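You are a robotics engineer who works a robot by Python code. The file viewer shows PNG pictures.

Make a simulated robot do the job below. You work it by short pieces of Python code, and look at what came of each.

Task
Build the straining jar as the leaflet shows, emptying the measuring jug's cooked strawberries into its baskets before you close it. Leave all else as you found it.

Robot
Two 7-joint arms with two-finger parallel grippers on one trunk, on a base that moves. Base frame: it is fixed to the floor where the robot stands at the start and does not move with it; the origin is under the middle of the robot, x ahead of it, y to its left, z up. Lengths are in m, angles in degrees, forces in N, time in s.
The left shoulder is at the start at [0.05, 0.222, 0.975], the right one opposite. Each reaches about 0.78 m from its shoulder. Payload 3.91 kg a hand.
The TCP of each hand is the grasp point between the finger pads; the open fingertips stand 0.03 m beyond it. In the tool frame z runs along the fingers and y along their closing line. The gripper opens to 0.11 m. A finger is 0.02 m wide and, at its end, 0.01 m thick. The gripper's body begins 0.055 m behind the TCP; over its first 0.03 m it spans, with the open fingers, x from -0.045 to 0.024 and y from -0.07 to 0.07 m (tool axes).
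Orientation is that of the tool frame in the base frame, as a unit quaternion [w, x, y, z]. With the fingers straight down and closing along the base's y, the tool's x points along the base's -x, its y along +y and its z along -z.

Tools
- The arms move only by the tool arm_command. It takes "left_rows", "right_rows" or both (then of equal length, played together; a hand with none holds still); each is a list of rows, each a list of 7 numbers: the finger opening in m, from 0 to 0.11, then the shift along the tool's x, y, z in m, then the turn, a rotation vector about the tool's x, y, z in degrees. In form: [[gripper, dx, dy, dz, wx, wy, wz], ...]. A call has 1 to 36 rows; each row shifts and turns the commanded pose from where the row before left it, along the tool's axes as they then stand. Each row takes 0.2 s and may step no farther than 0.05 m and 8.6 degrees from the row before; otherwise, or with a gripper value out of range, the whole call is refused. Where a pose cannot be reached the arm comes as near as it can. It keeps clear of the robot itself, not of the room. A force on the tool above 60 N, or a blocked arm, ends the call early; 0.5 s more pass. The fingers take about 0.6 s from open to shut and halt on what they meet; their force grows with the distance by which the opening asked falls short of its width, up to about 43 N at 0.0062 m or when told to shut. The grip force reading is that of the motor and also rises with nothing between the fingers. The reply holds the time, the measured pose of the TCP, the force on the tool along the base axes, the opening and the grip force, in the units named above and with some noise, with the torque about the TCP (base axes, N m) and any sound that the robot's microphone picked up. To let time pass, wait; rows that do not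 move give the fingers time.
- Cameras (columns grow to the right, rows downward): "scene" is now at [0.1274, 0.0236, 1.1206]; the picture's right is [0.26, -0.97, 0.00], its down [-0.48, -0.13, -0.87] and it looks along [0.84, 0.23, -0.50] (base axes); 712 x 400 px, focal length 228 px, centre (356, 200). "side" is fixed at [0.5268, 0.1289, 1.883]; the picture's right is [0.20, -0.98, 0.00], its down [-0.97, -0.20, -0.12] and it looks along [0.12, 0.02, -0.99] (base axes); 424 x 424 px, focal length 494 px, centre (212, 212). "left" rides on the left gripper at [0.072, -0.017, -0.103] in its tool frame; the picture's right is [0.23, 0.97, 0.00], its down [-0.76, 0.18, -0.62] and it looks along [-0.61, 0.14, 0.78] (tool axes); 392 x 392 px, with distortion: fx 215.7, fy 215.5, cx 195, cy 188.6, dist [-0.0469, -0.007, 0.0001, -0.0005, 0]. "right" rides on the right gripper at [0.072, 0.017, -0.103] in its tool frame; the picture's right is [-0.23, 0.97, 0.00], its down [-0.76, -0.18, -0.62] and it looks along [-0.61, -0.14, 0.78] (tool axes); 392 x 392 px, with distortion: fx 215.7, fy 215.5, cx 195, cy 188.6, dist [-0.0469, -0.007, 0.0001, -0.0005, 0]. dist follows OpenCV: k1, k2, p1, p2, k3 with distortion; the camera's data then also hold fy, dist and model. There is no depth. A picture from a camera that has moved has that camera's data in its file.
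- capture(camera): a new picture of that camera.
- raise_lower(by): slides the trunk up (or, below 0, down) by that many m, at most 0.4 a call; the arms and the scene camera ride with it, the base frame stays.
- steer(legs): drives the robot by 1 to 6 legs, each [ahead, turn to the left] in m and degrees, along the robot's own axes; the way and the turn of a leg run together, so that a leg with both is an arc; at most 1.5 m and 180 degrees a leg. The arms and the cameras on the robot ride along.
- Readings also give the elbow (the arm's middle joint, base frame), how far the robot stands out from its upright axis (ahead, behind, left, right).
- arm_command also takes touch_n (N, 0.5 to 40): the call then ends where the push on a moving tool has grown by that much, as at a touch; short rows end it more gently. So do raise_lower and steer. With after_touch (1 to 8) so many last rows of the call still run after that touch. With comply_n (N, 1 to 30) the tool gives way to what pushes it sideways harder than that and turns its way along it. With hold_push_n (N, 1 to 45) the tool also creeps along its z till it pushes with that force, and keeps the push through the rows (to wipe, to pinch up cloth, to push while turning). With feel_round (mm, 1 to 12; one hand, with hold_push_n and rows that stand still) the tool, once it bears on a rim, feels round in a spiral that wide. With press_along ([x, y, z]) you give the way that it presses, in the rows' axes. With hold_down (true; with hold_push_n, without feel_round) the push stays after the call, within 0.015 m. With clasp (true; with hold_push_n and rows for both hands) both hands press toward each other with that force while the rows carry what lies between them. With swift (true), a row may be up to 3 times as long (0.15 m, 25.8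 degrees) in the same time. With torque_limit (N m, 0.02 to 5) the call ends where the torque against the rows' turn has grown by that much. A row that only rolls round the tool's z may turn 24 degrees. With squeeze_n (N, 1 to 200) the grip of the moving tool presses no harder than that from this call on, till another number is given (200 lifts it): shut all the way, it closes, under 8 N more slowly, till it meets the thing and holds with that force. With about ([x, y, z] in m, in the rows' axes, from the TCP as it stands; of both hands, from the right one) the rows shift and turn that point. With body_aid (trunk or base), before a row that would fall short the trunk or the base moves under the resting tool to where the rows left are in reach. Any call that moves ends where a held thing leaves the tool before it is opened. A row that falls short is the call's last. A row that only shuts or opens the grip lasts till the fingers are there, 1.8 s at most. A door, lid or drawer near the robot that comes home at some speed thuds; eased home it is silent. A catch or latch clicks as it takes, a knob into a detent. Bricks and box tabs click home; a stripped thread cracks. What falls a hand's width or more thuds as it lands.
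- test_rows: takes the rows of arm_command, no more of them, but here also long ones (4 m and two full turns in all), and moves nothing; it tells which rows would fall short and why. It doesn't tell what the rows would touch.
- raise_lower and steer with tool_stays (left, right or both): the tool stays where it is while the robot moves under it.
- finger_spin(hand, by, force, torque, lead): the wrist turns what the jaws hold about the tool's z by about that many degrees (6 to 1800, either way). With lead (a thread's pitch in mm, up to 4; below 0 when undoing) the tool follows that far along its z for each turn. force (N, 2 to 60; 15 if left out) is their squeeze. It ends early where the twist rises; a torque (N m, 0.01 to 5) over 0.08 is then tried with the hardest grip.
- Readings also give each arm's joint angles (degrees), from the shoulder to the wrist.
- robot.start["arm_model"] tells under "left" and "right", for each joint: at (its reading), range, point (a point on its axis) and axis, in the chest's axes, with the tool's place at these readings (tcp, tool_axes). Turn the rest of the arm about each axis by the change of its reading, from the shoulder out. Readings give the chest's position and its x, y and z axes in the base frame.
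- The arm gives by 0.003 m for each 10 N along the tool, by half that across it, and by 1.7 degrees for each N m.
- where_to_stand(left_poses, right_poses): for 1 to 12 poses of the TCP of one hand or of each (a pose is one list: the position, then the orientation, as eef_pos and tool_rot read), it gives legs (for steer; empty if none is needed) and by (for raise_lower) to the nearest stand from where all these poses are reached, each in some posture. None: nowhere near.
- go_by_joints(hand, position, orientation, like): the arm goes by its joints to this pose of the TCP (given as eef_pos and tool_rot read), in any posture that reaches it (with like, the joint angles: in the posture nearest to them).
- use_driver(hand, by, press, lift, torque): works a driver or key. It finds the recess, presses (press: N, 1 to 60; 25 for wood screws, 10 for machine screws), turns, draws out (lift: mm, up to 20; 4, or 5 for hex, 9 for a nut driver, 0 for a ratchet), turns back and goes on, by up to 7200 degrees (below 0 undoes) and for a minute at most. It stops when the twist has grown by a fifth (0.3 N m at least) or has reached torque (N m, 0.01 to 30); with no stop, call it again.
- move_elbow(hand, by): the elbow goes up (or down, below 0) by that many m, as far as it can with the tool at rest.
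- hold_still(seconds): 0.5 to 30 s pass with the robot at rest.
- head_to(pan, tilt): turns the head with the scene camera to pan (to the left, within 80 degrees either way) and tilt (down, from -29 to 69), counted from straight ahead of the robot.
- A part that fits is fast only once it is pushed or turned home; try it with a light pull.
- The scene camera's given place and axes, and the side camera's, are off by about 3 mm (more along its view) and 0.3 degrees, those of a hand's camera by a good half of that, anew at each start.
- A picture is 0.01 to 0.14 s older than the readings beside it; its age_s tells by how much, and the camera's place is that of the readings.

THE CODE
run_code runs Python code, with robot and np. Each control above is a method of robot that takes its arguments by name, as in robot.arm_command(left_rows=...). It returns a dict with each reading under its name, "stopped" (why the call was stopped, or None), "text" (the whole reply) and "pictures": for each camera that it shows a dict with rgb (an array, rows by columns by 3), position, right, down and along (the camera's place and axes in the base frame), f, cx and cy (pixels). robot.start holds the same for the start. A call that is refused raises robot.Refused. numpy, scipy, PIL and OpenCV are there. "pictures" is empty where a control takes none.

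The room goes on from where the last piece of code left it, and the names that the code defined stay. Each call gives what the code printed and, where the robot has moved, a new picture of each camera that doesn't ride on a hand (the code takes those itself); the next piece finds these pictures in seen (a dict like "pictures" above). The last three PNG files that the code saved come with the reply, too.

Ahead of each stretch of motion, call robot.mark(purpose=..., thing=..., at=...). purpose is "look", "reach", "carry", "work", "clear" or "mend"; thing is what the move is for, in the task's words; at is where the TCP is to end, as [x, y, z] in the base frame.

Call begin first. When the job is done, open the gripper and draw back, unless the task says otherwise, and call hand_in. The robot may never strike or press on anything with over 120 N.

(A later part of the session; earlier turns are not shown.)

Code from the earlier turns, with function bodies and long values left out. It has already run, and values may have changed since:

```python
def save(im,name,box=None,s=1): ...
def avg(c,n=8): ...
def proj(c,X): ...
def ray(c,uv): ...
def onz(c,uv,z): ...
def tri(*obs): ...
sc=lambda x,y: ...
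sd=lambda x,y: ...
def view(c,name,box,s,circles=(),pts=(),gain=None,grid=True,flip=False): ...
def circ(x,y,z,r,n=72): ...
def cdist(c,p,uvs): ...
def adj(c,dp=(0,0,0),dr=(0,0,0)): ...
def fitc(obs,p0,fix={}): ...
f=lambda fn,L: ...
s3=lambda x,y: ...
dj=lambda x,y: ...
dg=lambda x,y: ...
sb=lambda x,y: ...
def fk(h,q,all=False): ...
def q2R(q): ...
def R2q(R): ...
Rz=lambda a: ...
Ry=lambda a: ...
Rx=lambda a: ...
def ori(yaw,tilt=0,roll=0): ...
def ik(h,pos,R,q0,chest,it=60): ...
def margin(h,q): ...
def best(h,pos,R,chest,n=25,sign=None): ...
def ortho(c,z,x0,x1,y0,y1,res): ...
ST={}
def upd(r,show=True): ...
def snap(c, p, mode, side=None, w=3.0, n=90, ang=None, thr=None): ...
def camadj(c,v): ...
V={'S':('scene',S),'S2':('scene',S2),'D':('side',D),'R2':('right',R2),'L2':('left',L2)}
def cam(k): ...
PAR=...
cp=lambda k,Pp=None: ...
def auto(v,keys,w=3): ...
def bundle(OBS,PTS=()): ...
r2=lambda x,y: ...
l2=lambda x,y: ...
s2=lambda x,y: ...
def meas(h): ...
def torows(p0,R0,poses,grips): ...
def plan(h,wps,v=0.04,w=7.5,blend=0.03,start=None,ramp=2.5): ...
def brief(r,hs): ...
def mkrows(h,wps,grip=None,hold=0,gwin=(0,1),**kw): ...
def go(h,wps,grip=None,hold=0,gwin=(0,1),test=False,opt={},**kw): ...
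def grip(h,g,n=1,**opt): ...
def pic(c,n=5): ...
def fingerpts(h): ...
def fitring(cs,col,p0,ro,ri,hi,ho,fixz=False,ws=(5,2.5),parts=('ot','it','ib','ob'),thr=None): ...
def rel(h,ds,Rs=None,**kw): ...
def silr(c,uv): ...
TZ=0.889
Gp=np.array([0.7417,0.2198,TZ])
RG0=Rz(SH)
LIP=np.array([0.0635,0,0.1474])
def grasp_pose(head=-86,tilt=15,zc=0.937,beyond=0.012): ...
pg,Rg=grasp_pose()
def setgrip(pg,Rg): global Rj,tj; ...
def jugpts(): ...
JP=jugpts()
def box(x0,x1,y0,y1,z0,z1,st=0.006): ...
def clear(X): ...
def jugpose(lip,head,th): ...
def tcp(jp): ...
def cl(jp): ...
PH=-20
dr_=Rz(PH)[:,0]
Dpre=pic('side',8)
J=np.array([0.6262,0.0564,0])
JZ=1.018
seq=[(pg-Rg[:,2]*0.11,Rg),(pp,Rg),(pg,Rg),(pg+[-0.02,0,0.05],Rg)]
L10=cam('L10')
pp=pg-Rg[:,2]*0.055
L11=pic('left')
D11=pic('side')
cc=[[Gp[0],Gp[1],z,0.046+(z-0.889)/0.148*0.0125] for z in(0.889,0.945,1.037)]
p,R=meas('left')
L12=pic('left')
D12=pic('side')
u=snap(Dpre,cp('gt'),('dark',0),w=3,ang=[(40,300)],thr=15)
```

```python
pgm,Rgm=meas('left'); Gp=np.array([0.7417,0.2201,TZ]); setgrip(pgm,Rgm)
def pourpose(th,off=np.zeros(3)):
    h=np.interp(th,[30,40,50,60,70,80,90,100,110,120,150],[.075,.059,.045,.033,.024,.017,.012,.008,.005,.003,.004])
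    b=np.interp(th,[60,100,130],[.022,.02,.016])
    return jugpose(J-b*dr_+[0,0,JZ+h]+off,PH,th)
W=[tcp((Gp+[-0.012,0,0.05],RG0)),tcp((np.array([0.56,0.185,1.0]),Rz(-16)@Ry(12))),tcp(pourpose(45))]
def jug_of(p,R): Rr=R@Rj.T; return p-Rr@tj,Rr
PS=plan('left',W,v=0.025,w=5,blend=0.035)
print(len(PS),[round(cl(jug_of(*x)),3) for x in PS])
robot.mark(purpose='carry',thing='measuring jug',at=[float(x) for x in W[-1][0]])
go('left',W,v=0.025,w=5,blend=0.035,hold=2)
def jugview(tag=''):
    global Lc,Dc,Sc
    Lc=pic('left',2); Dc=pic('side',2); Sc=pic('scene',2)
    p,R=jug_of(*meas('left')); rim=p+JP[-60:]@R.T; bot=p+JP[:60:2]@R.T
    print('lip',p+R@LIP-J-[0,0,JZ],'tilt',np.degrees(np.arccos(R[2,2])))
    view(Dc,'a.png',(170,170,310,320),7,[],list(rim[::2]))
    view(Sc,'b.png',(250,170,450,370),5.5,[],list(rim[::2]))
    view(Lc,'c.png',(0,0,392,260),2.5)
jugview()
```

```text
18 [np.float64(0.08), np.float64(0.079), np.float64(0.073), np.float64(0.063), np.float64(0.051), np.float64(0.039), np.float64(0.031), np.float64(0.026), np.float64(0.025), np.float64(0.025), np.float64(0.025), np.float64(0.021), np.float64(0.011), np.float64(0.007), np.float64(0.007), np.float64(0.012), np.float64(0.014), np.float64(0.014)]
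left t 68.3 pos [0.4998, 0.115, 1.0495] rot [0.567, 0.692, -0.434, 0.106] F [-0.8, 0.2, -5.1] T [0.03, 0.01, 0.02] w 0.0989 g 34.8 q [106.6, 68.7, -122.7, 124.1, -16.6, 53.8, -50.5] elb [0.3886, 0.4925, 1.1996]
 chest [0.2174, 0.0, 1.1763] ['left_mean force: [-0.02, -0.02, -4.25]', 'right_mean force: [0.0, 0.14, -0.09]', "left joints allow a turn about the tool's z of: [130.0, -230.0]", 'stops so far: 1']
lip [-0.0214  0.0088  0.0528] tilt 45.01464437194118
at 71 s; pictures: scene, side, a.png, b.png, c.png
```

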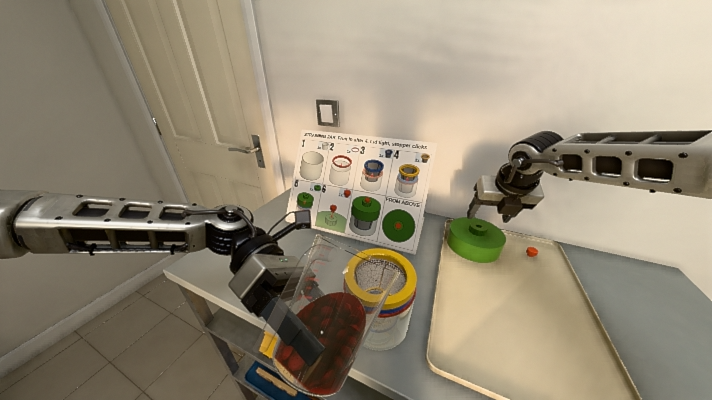

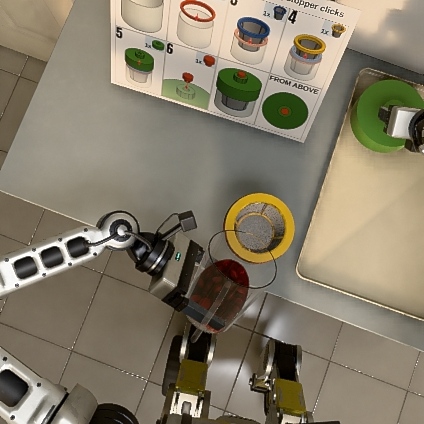

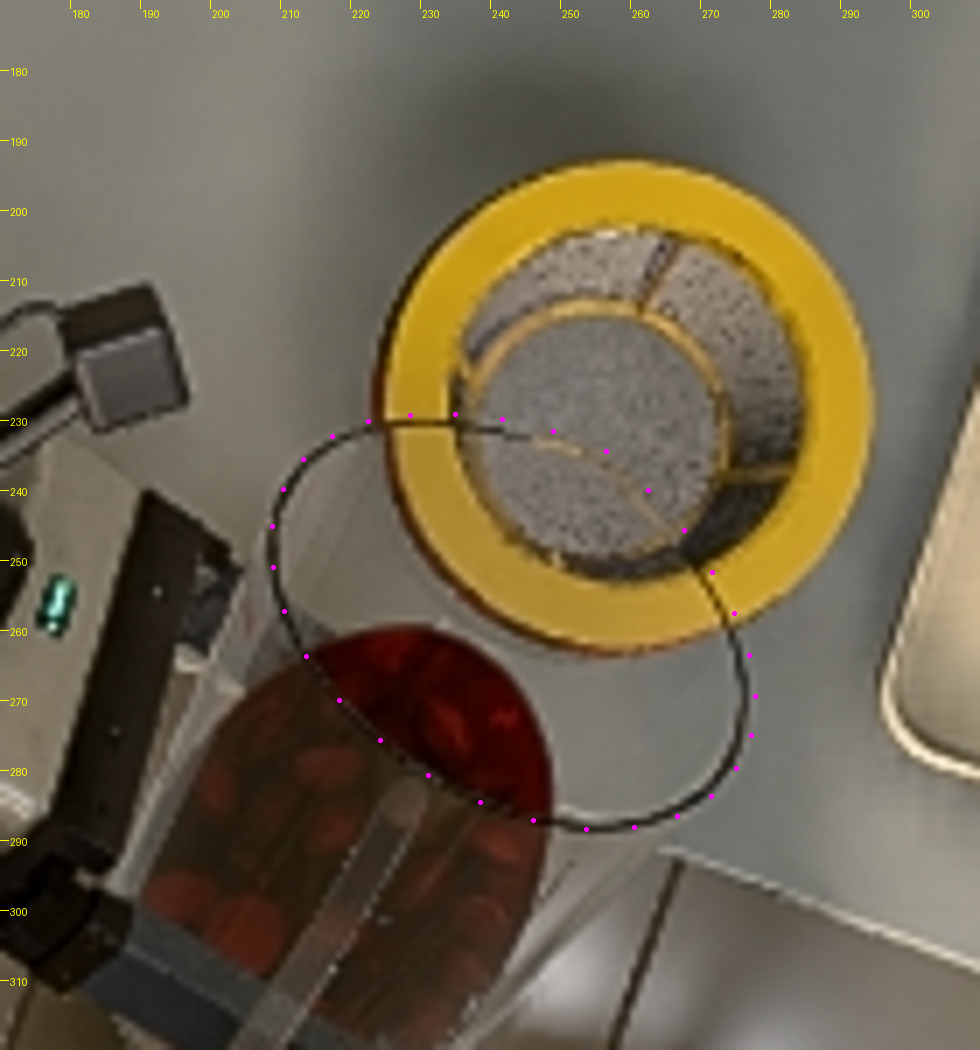

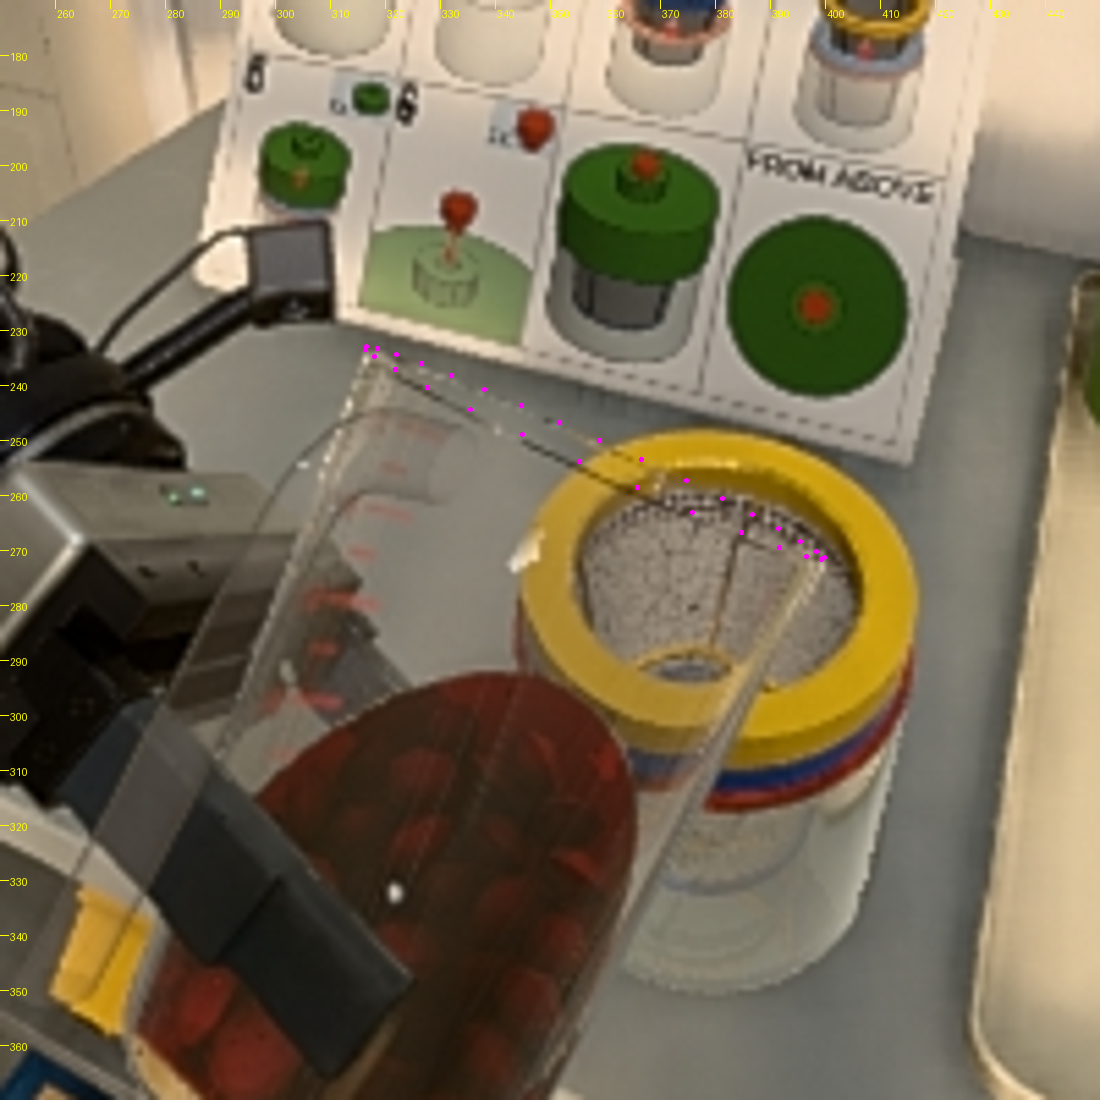

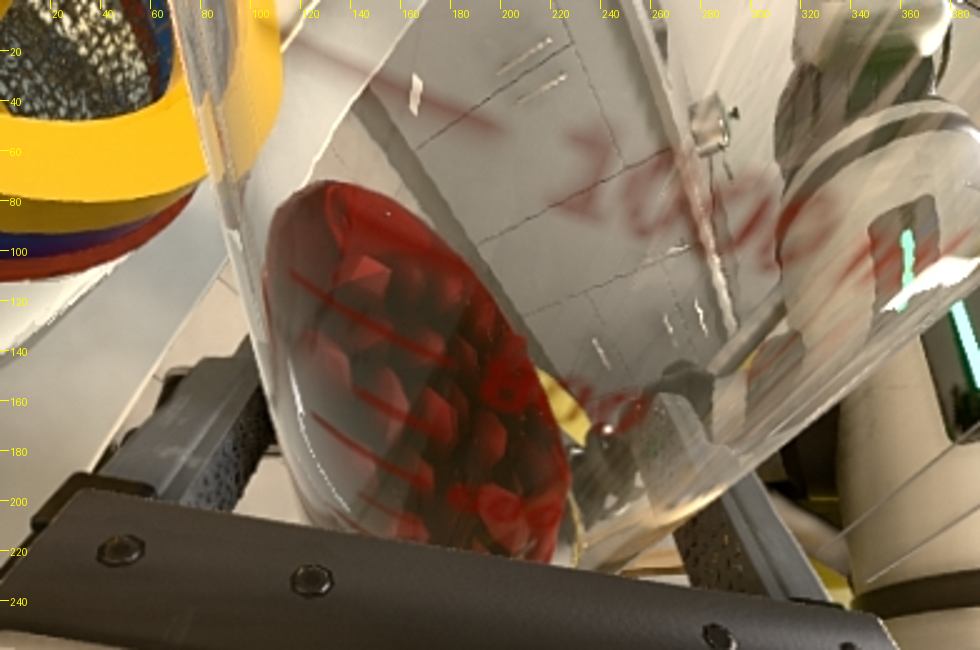

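```python
def pour(ths,hold=0,th0=None):
    p0,R0=meas('left'); poses=[tcp(pourpose(t)) for t in ths]
    if th0 is not None:   # spread the small present error over the first rows
        e=p0-tcp(pourpose(th0))[0]; poses=[(p+e*max(0,1-(i+1)/5),R) for i,(p,R) in enumerate(poses)]
    poses+=[poses[-1]]*hold
    r=robot.arm_command(left_rows=torows(p0,R0,poses,[0]*len(poses))); upd(r,False); brief(r,['left'])
robot.mark(purpose='work',thing='cooked strawberries from the measuring jug into the baskets',at=[float(x) for x in tcp(pourpose(125))[0]])
pour([46.5,49,52,55,57.5,59.5,61]+list(np.arange(62.2,78.1,1.2)),hold=2,th0=45)
jugview()
```

```text
left t 76.0 pos [0.5068, 0.1102, 1.0824] rot [0.59, 0.749, -0.276, -0.12] F [-0.1, 0.6, -3.9] T [0.11, 0.04, 0.0] w 0.0989 g 34.8 q [110.7, 60.4, -123.5, 116.9, -7.3, 65.2, -21.7] elb [0.4228, 0.4726, 1.2241]
 chest [0.2173, 0.0, 1.1763] ['left_mean force: [-0.22, -0.34, -3.71]', 'right_mean force: [0.42, -0.01, 0.3]', "left joints allow a turn about the tool's z of: [170.0, -210.0]", 'stops so far: 1']
lip [-0.0203  0.0071  0.0202] tilt 77.49732107026747
at 79 s; pictures: scene, side, a.png, b.png, c.png
```

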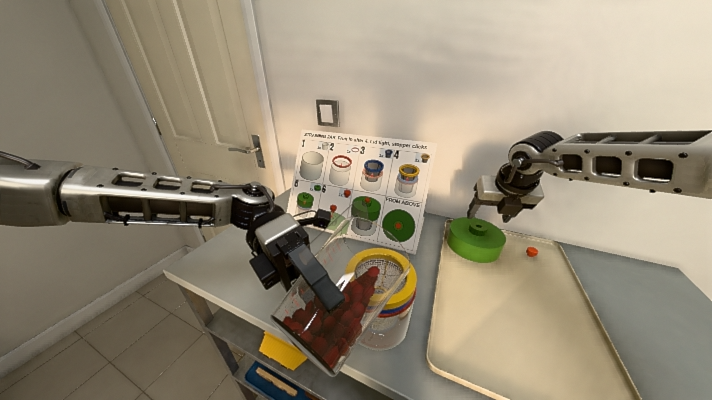

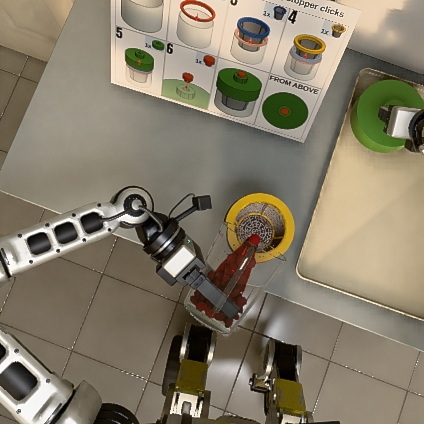

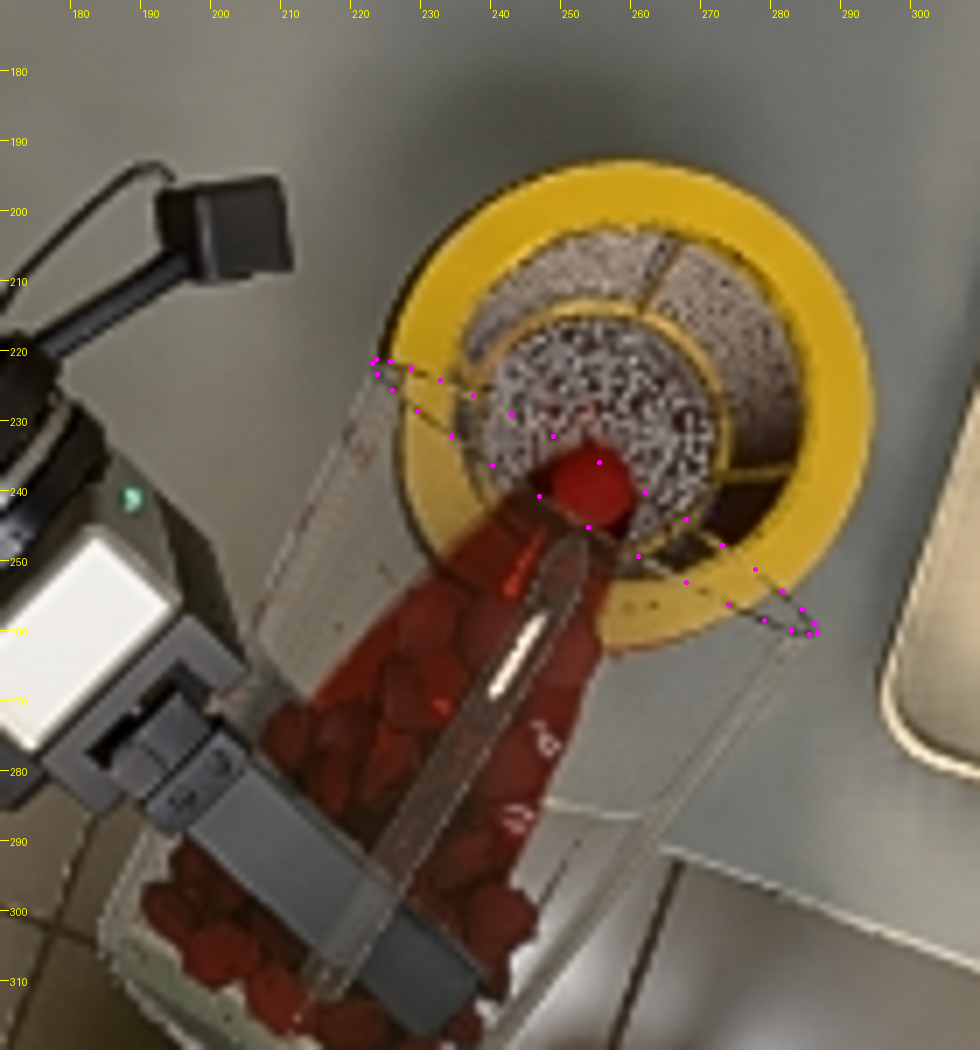

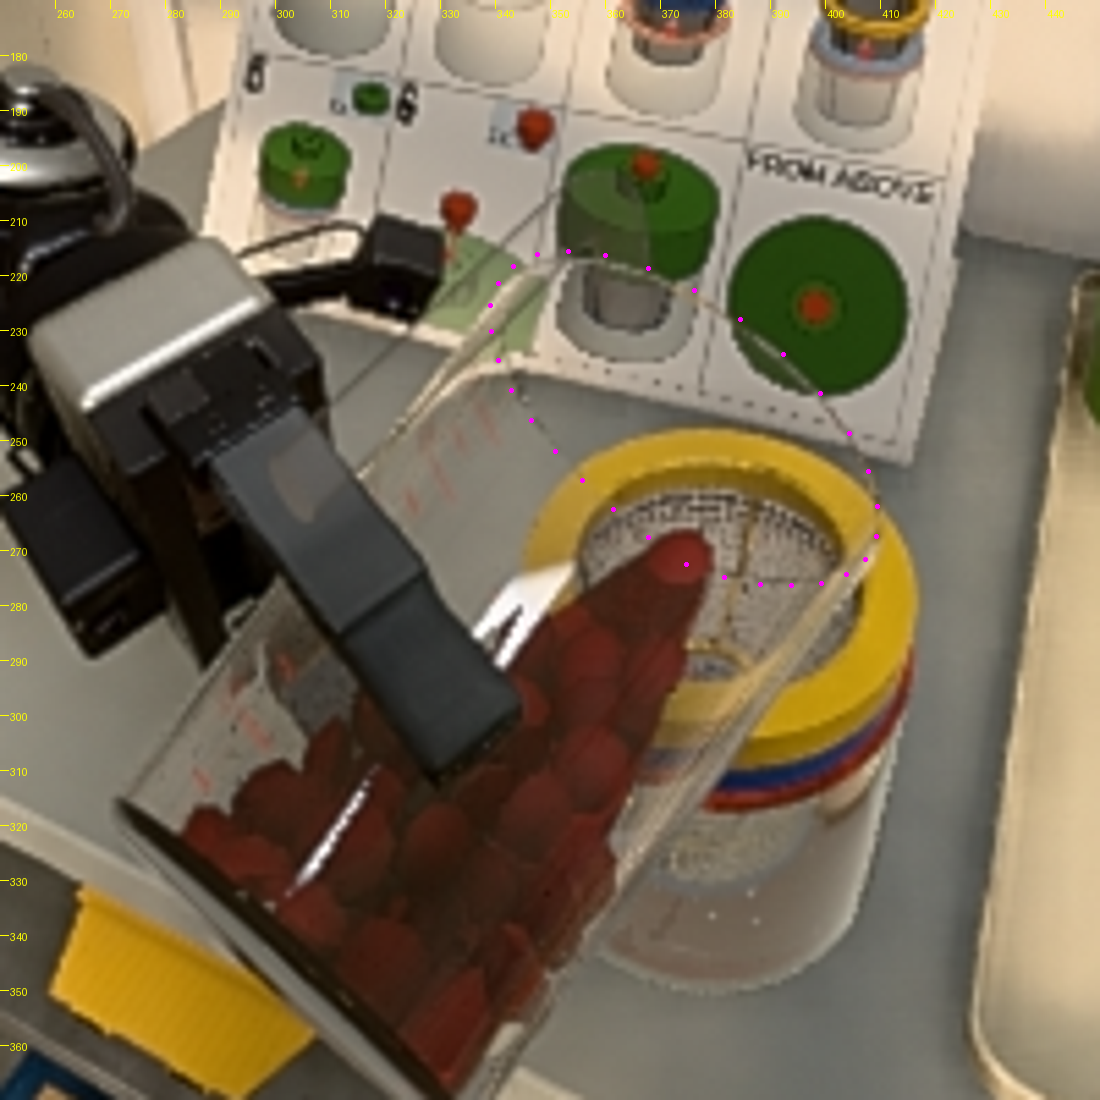

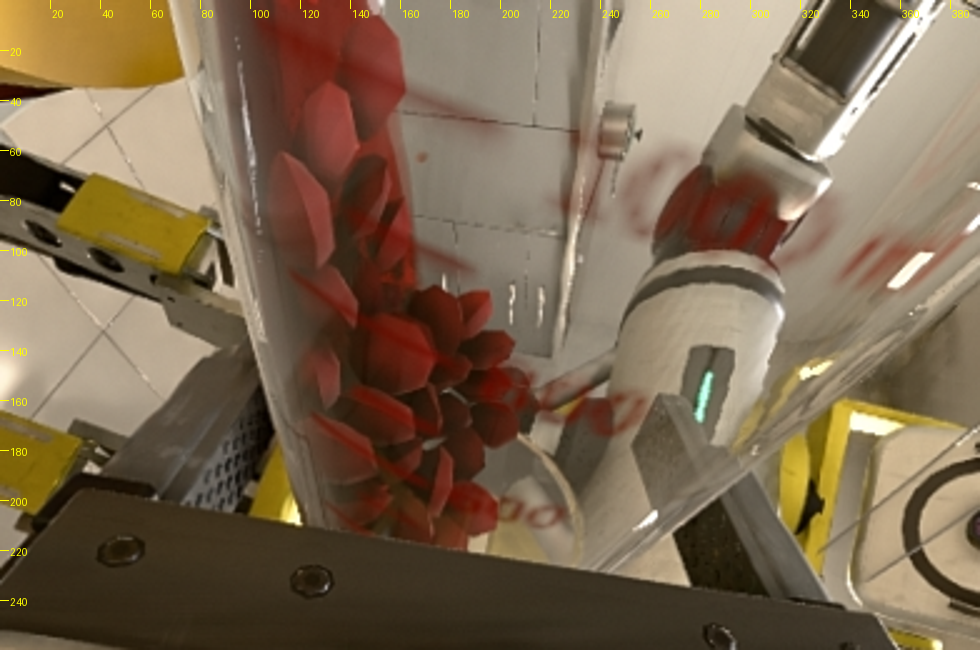

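```python
def pourpose(th,off=np.zeros(3)):
    h=np.interp(th,[30,40,50,60,70,80,90,100,110,120,150],[.075,.059,.045,.033,.024,.017,.011,.007,.004,.002,.003])
    b=np.interp(th,[60,78,100,130],[.022,.021,.017,.014])
    return jugpose(J-b*dr_+[0,0,JZ+h]+off,PH,th)
pour(list(np.arange(78.8,100.1,0.9)),hold=2,th0=78)
jugview()
```

```text
left t 86.4 pos [0.5358, 0.1017, 1.1042] rot [0.58, 0.75, -0.159, -0.275] F [-0.3, -0.1, -3.0] T [0.04, 0.01, 0.03] w 0.0988 g 34.1 q [110.0, 51.4, -123.2, 106.2, 2.0, 74.9, -4.7] elb [0.4581, 0.4433, 1.237]
 chest [0.2173, -0.0001, 1.1763] ['left_mean force: [0.33, -0.05, -2.45]', 'right_mean force: [0.05, 0.08, -0.23]', "left joints allow a turn about the tool's z of: [230.0, -190.0]", 'stops so far: 1']
lip [-0.0152  0.0061  0.0039] tilt 99.8112926363455
at 89 s; pictures: scene, side, a.png, b.png, c.png
```

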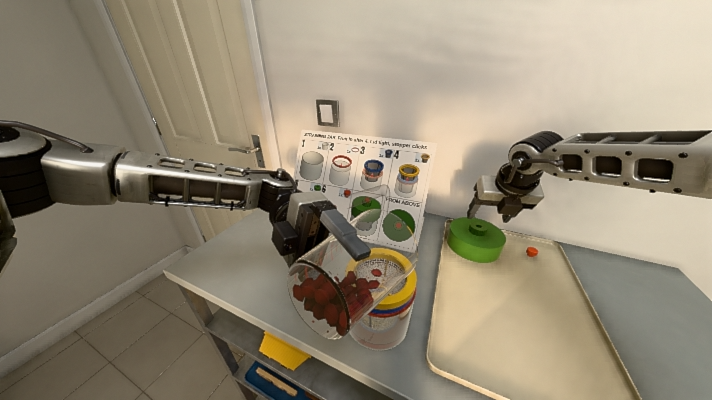

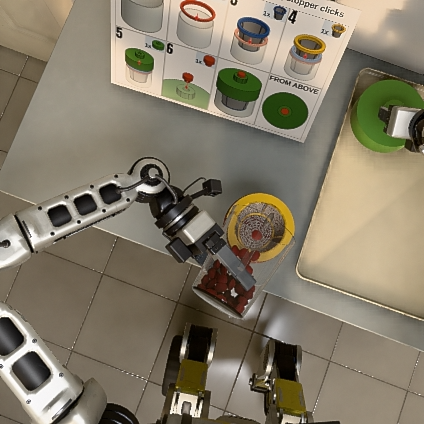

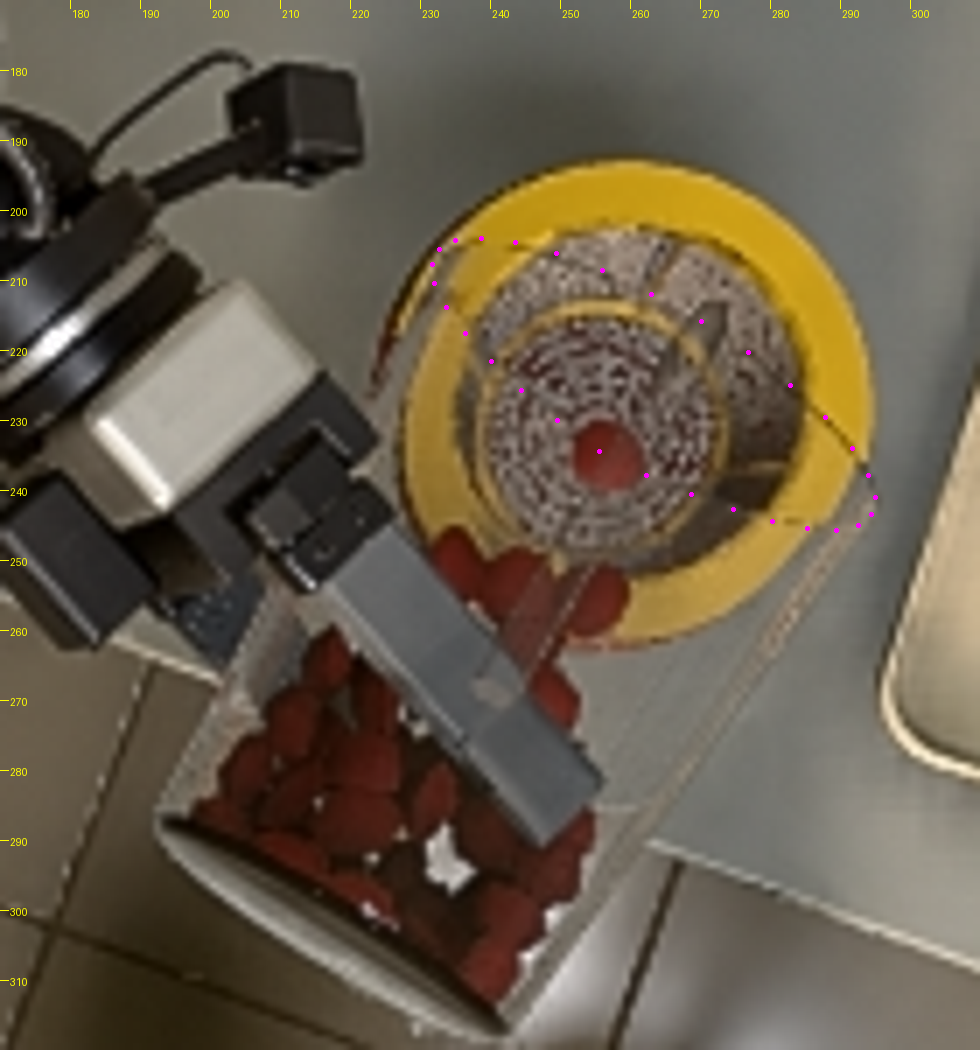

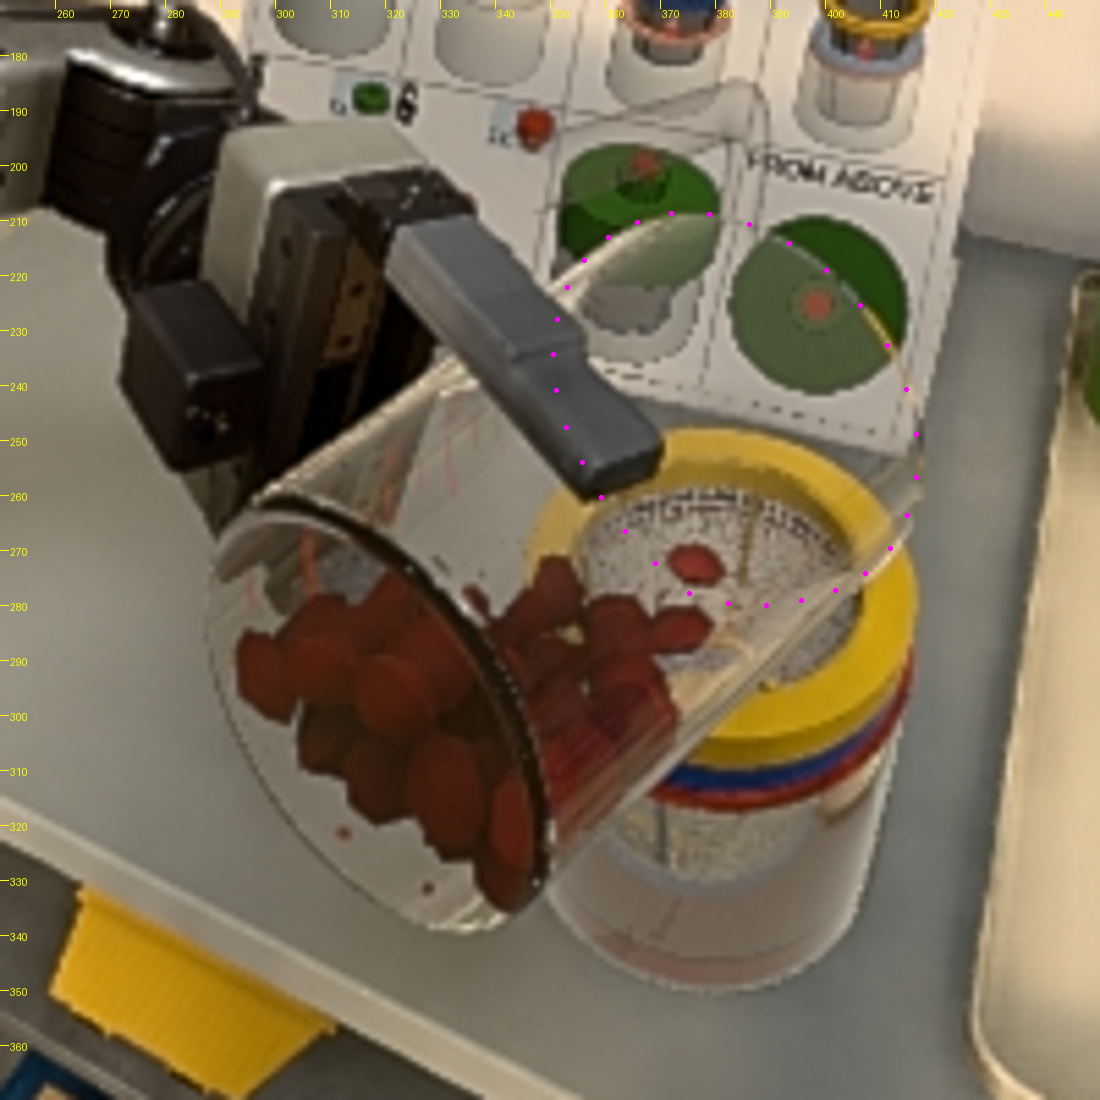

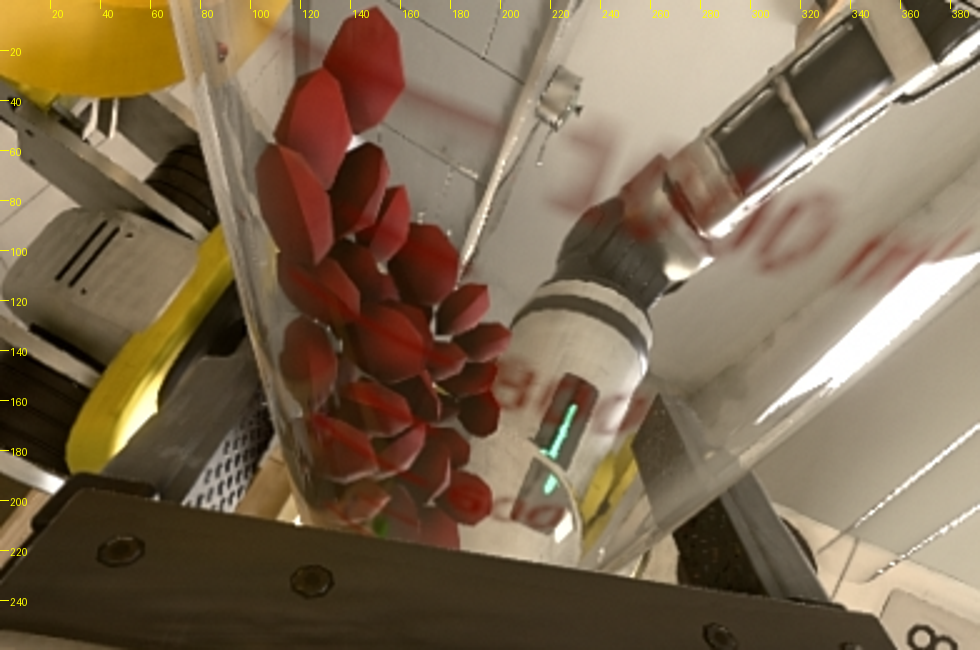

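```python
def pourpose(th,off=np.zeros(3)):
    h=np.interp(th,[30,40,50,60,70,80,90,100,110,120,150],[.075,.059,.045,.033,.024,.017,.011,.005,.002,-.001,.001])
    b=np.interp(th,[60,78,100,120,140],[.022,.021,.017,.018,.016])
    return jugpose(J-b*dr_+[0,0,JZ+h]+off,PH,th)
print([round(cl(pourpose(t)),4) for t in(100,105,110,120,130,140,150)])
pour(list(np.arange(100.6,118.1,0.6)),hold=2,th0=100)
jugview()
```

```text
[np.float64(0.0114), np.float64(0.012), np.float64(0.0126), np.float64(0.0138), np.float64(0.0146), np.float64(0.0136), np.float64(0.0115)]
left t 97.4 pos [0.5629, 0.0926, 1.1229] rot [0.557, 0.733, -0.053, -0.388] F [0.1, 0.4, -1.6] T [-0.02, 0.04, -0.01] w 0.099 g 33.6 q [110.1, 44.6, -125.0, 97.6, 10.6, 81.6, 9.4] elb [0.4816, 0.4216, 1.2406]
 chest [0.2186, -0.0002, 1.1749] ['left_mean force: [-0.32, 0.48, -1.5]', 'right_mean force: [-0.16, -0.25, -0.13]', "left joints allow a turn about the tool's z of: [250.0, -170.0]", 'stops so far: 1']
lip [-0.0156  0.0079  0.0006] tilt 117.87193532608195
at 97 s; pictures: scene, side, a.png, b.png, c.png
```

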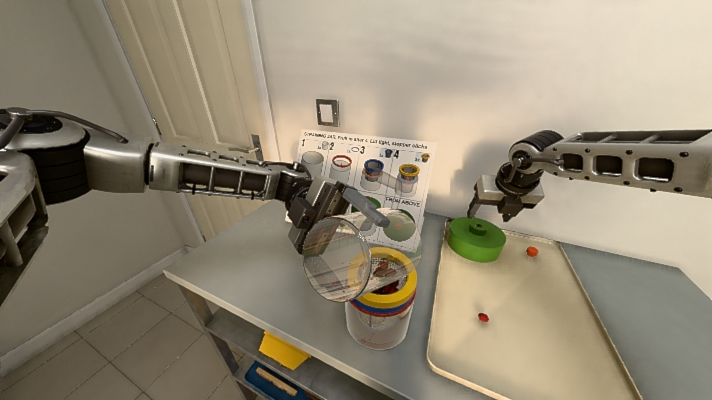

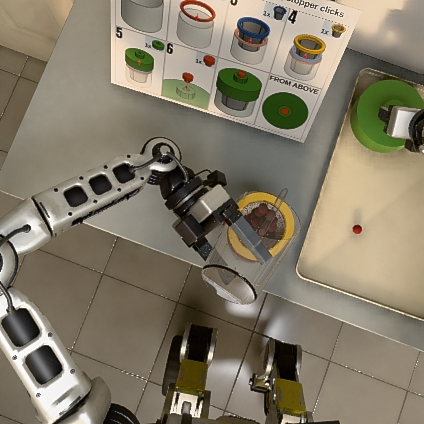

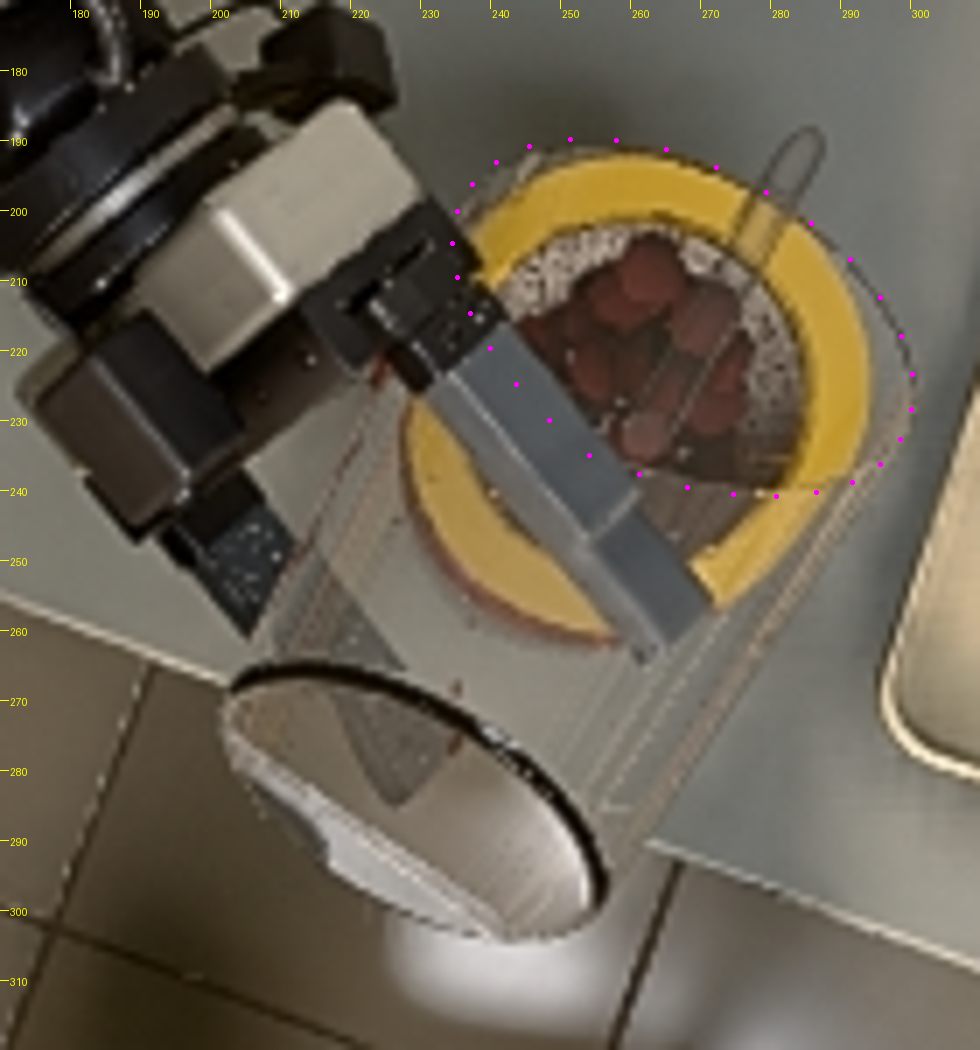

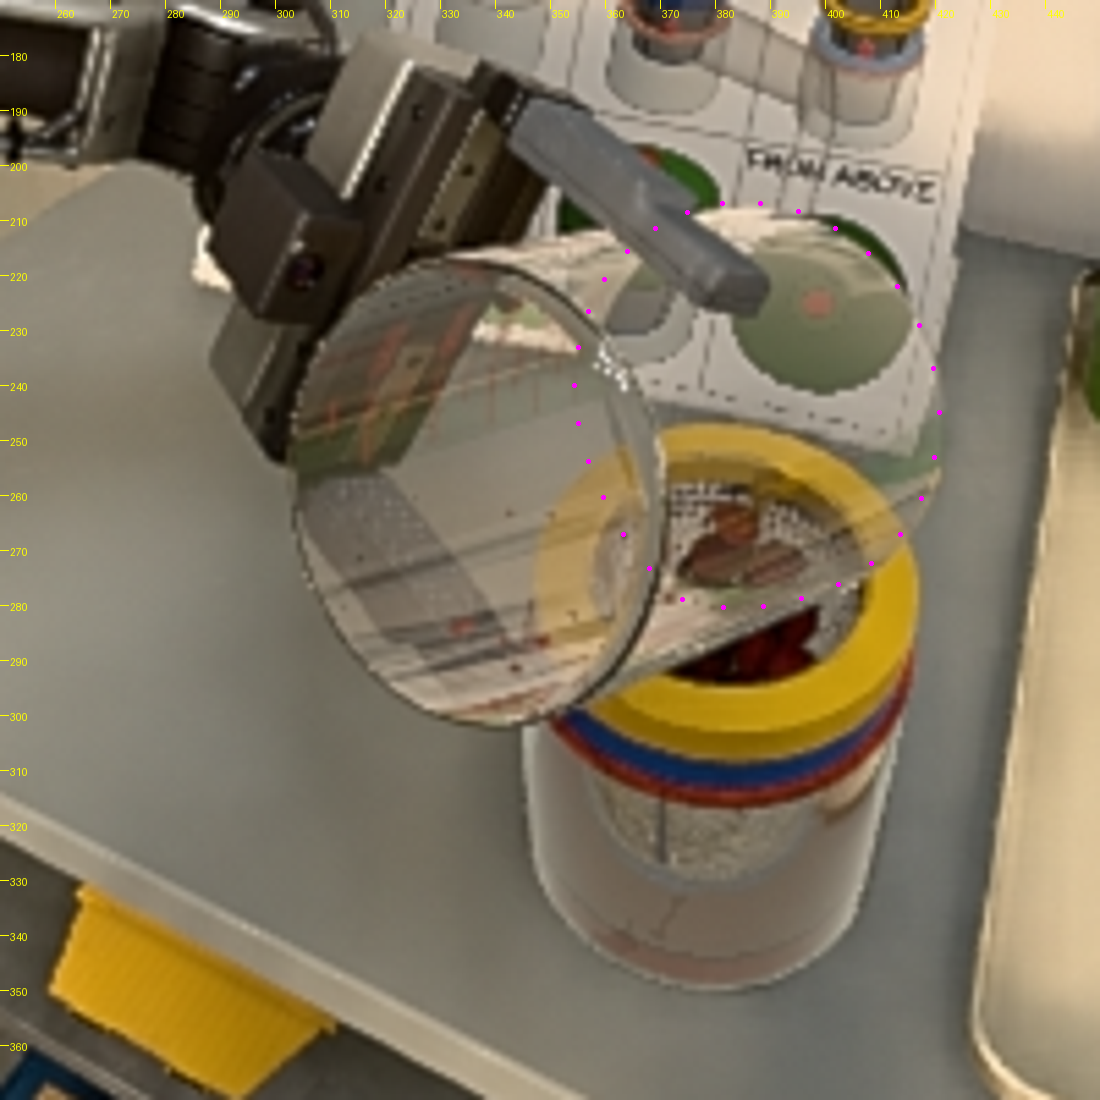

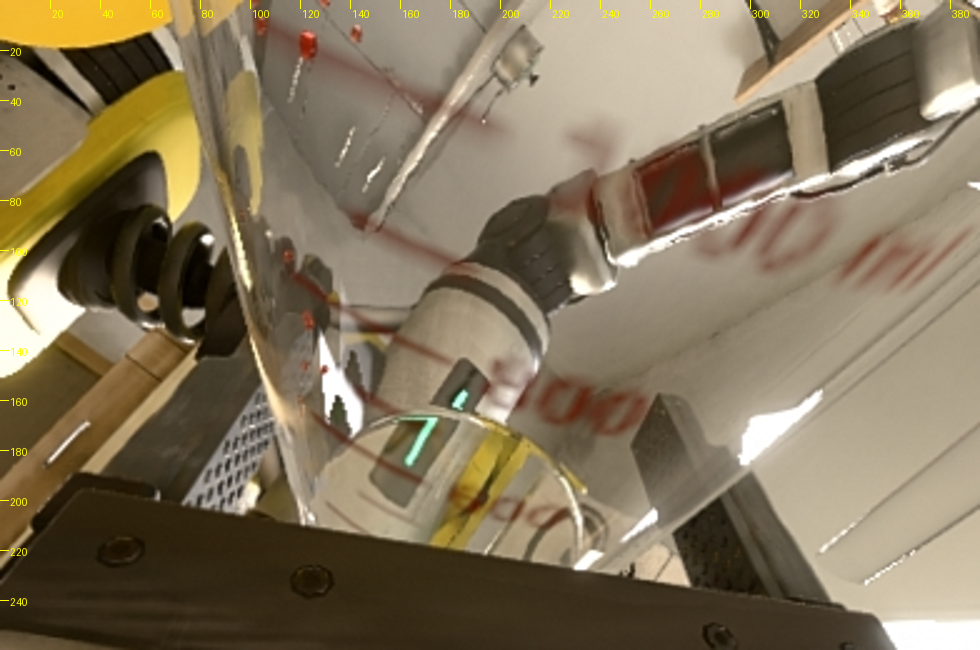

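```python
W=[tcp(pourpose(90,np.array([-0.005,0.01,0.018]))),tcp(pourpose(55,np.array([0.0,0.06,0.02]))),tcp((np.array([0.62,0.205,0.98]),Rz(-14)@Ry(15))),tcp((Gp+[-0.005,0,0.045],RG0)),tcp((Gp+[0,0,0.008],RG0))]
PS=plan('left',W,v=0.03,w=7,blend=0.03)
cls=[round(float(cl(jug_of(*x))),3) for x in PS]; print(len(PS),cls); assert min(cls)>0.011
robot.mark(purpose='carry',thing='measuring jug',at=[float(x) for x in pgm])
go('left',W,v=0.03,w=7,blend=0.03)
p,R=meas('left')
go('left',[([p[0],p[1],pgm[2]-0.003],R)],v=0.004,hold=2,opt=dict(touch_n=3))
Dc=pic('side');Sc=pic('scene');Lc=pic('left')
view(Dc,'a.png',(60,60,424,340),3.6,cc)
view(Sc,'b.png',(160,170,660,400),2.8)
view(Lc,'c.png',(0,0,392,260),3,cc)
```

```text
22 [0.015, 0.016, 0.019, 0.023, 0.028, 0.032, 0.034, 0.037, 0.042, 0.047, 0.045, 0.039, 0.033, 0.029, 0.029, 0.033, 0.041, 0.053, 0.068, 0.078, 0.081, 0.081]
left t 102.2 pos [0.7386, 0.2289, 0.9483] rot [0.417, 0.582, -0.538, 0.445] F [-0.4, 0.5, -1.7] T [0.05, -0.03, -0.01] w 0.099 g 33.1 q [78.3, 49.9, -108.2, 60.5, -0.1, 70.6, -113.8] elb [0.4677, 0.4365, 1.1246]
 chest [0.2187, -0.0001, 1.1753] ["left joints allow a turn about the tool's z of: [70.0, -300.0]", 'stops so far: 1']
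left t 103.8 pos [0.7393, 0.2295, 0.9401] rot [0.417, 0.582, -0.536, 0.448] F [-0.3, 0.1, 0.5] T [0.03, 0.01, 0.0] w 0.099 g 33.6 q [76.7, 49.0, -107.5, 58.6, 0.2, 71.4, -114.8] elb [0.4704, 0.4347, 1.1228]
 chest [0.2185, -0.0003, 1.1753] ["left joints allow a turn about the tool's z of: [60.0, -300.0]", 'stops so far: 1', "stopped in row 5 (left hand): the force on the tool changed by as much as was asked; the commanded pose now lies on the row's line, as far along as the tool got"]
at 104 s; pictures: scene, side, a.png, b.png, c.png
```

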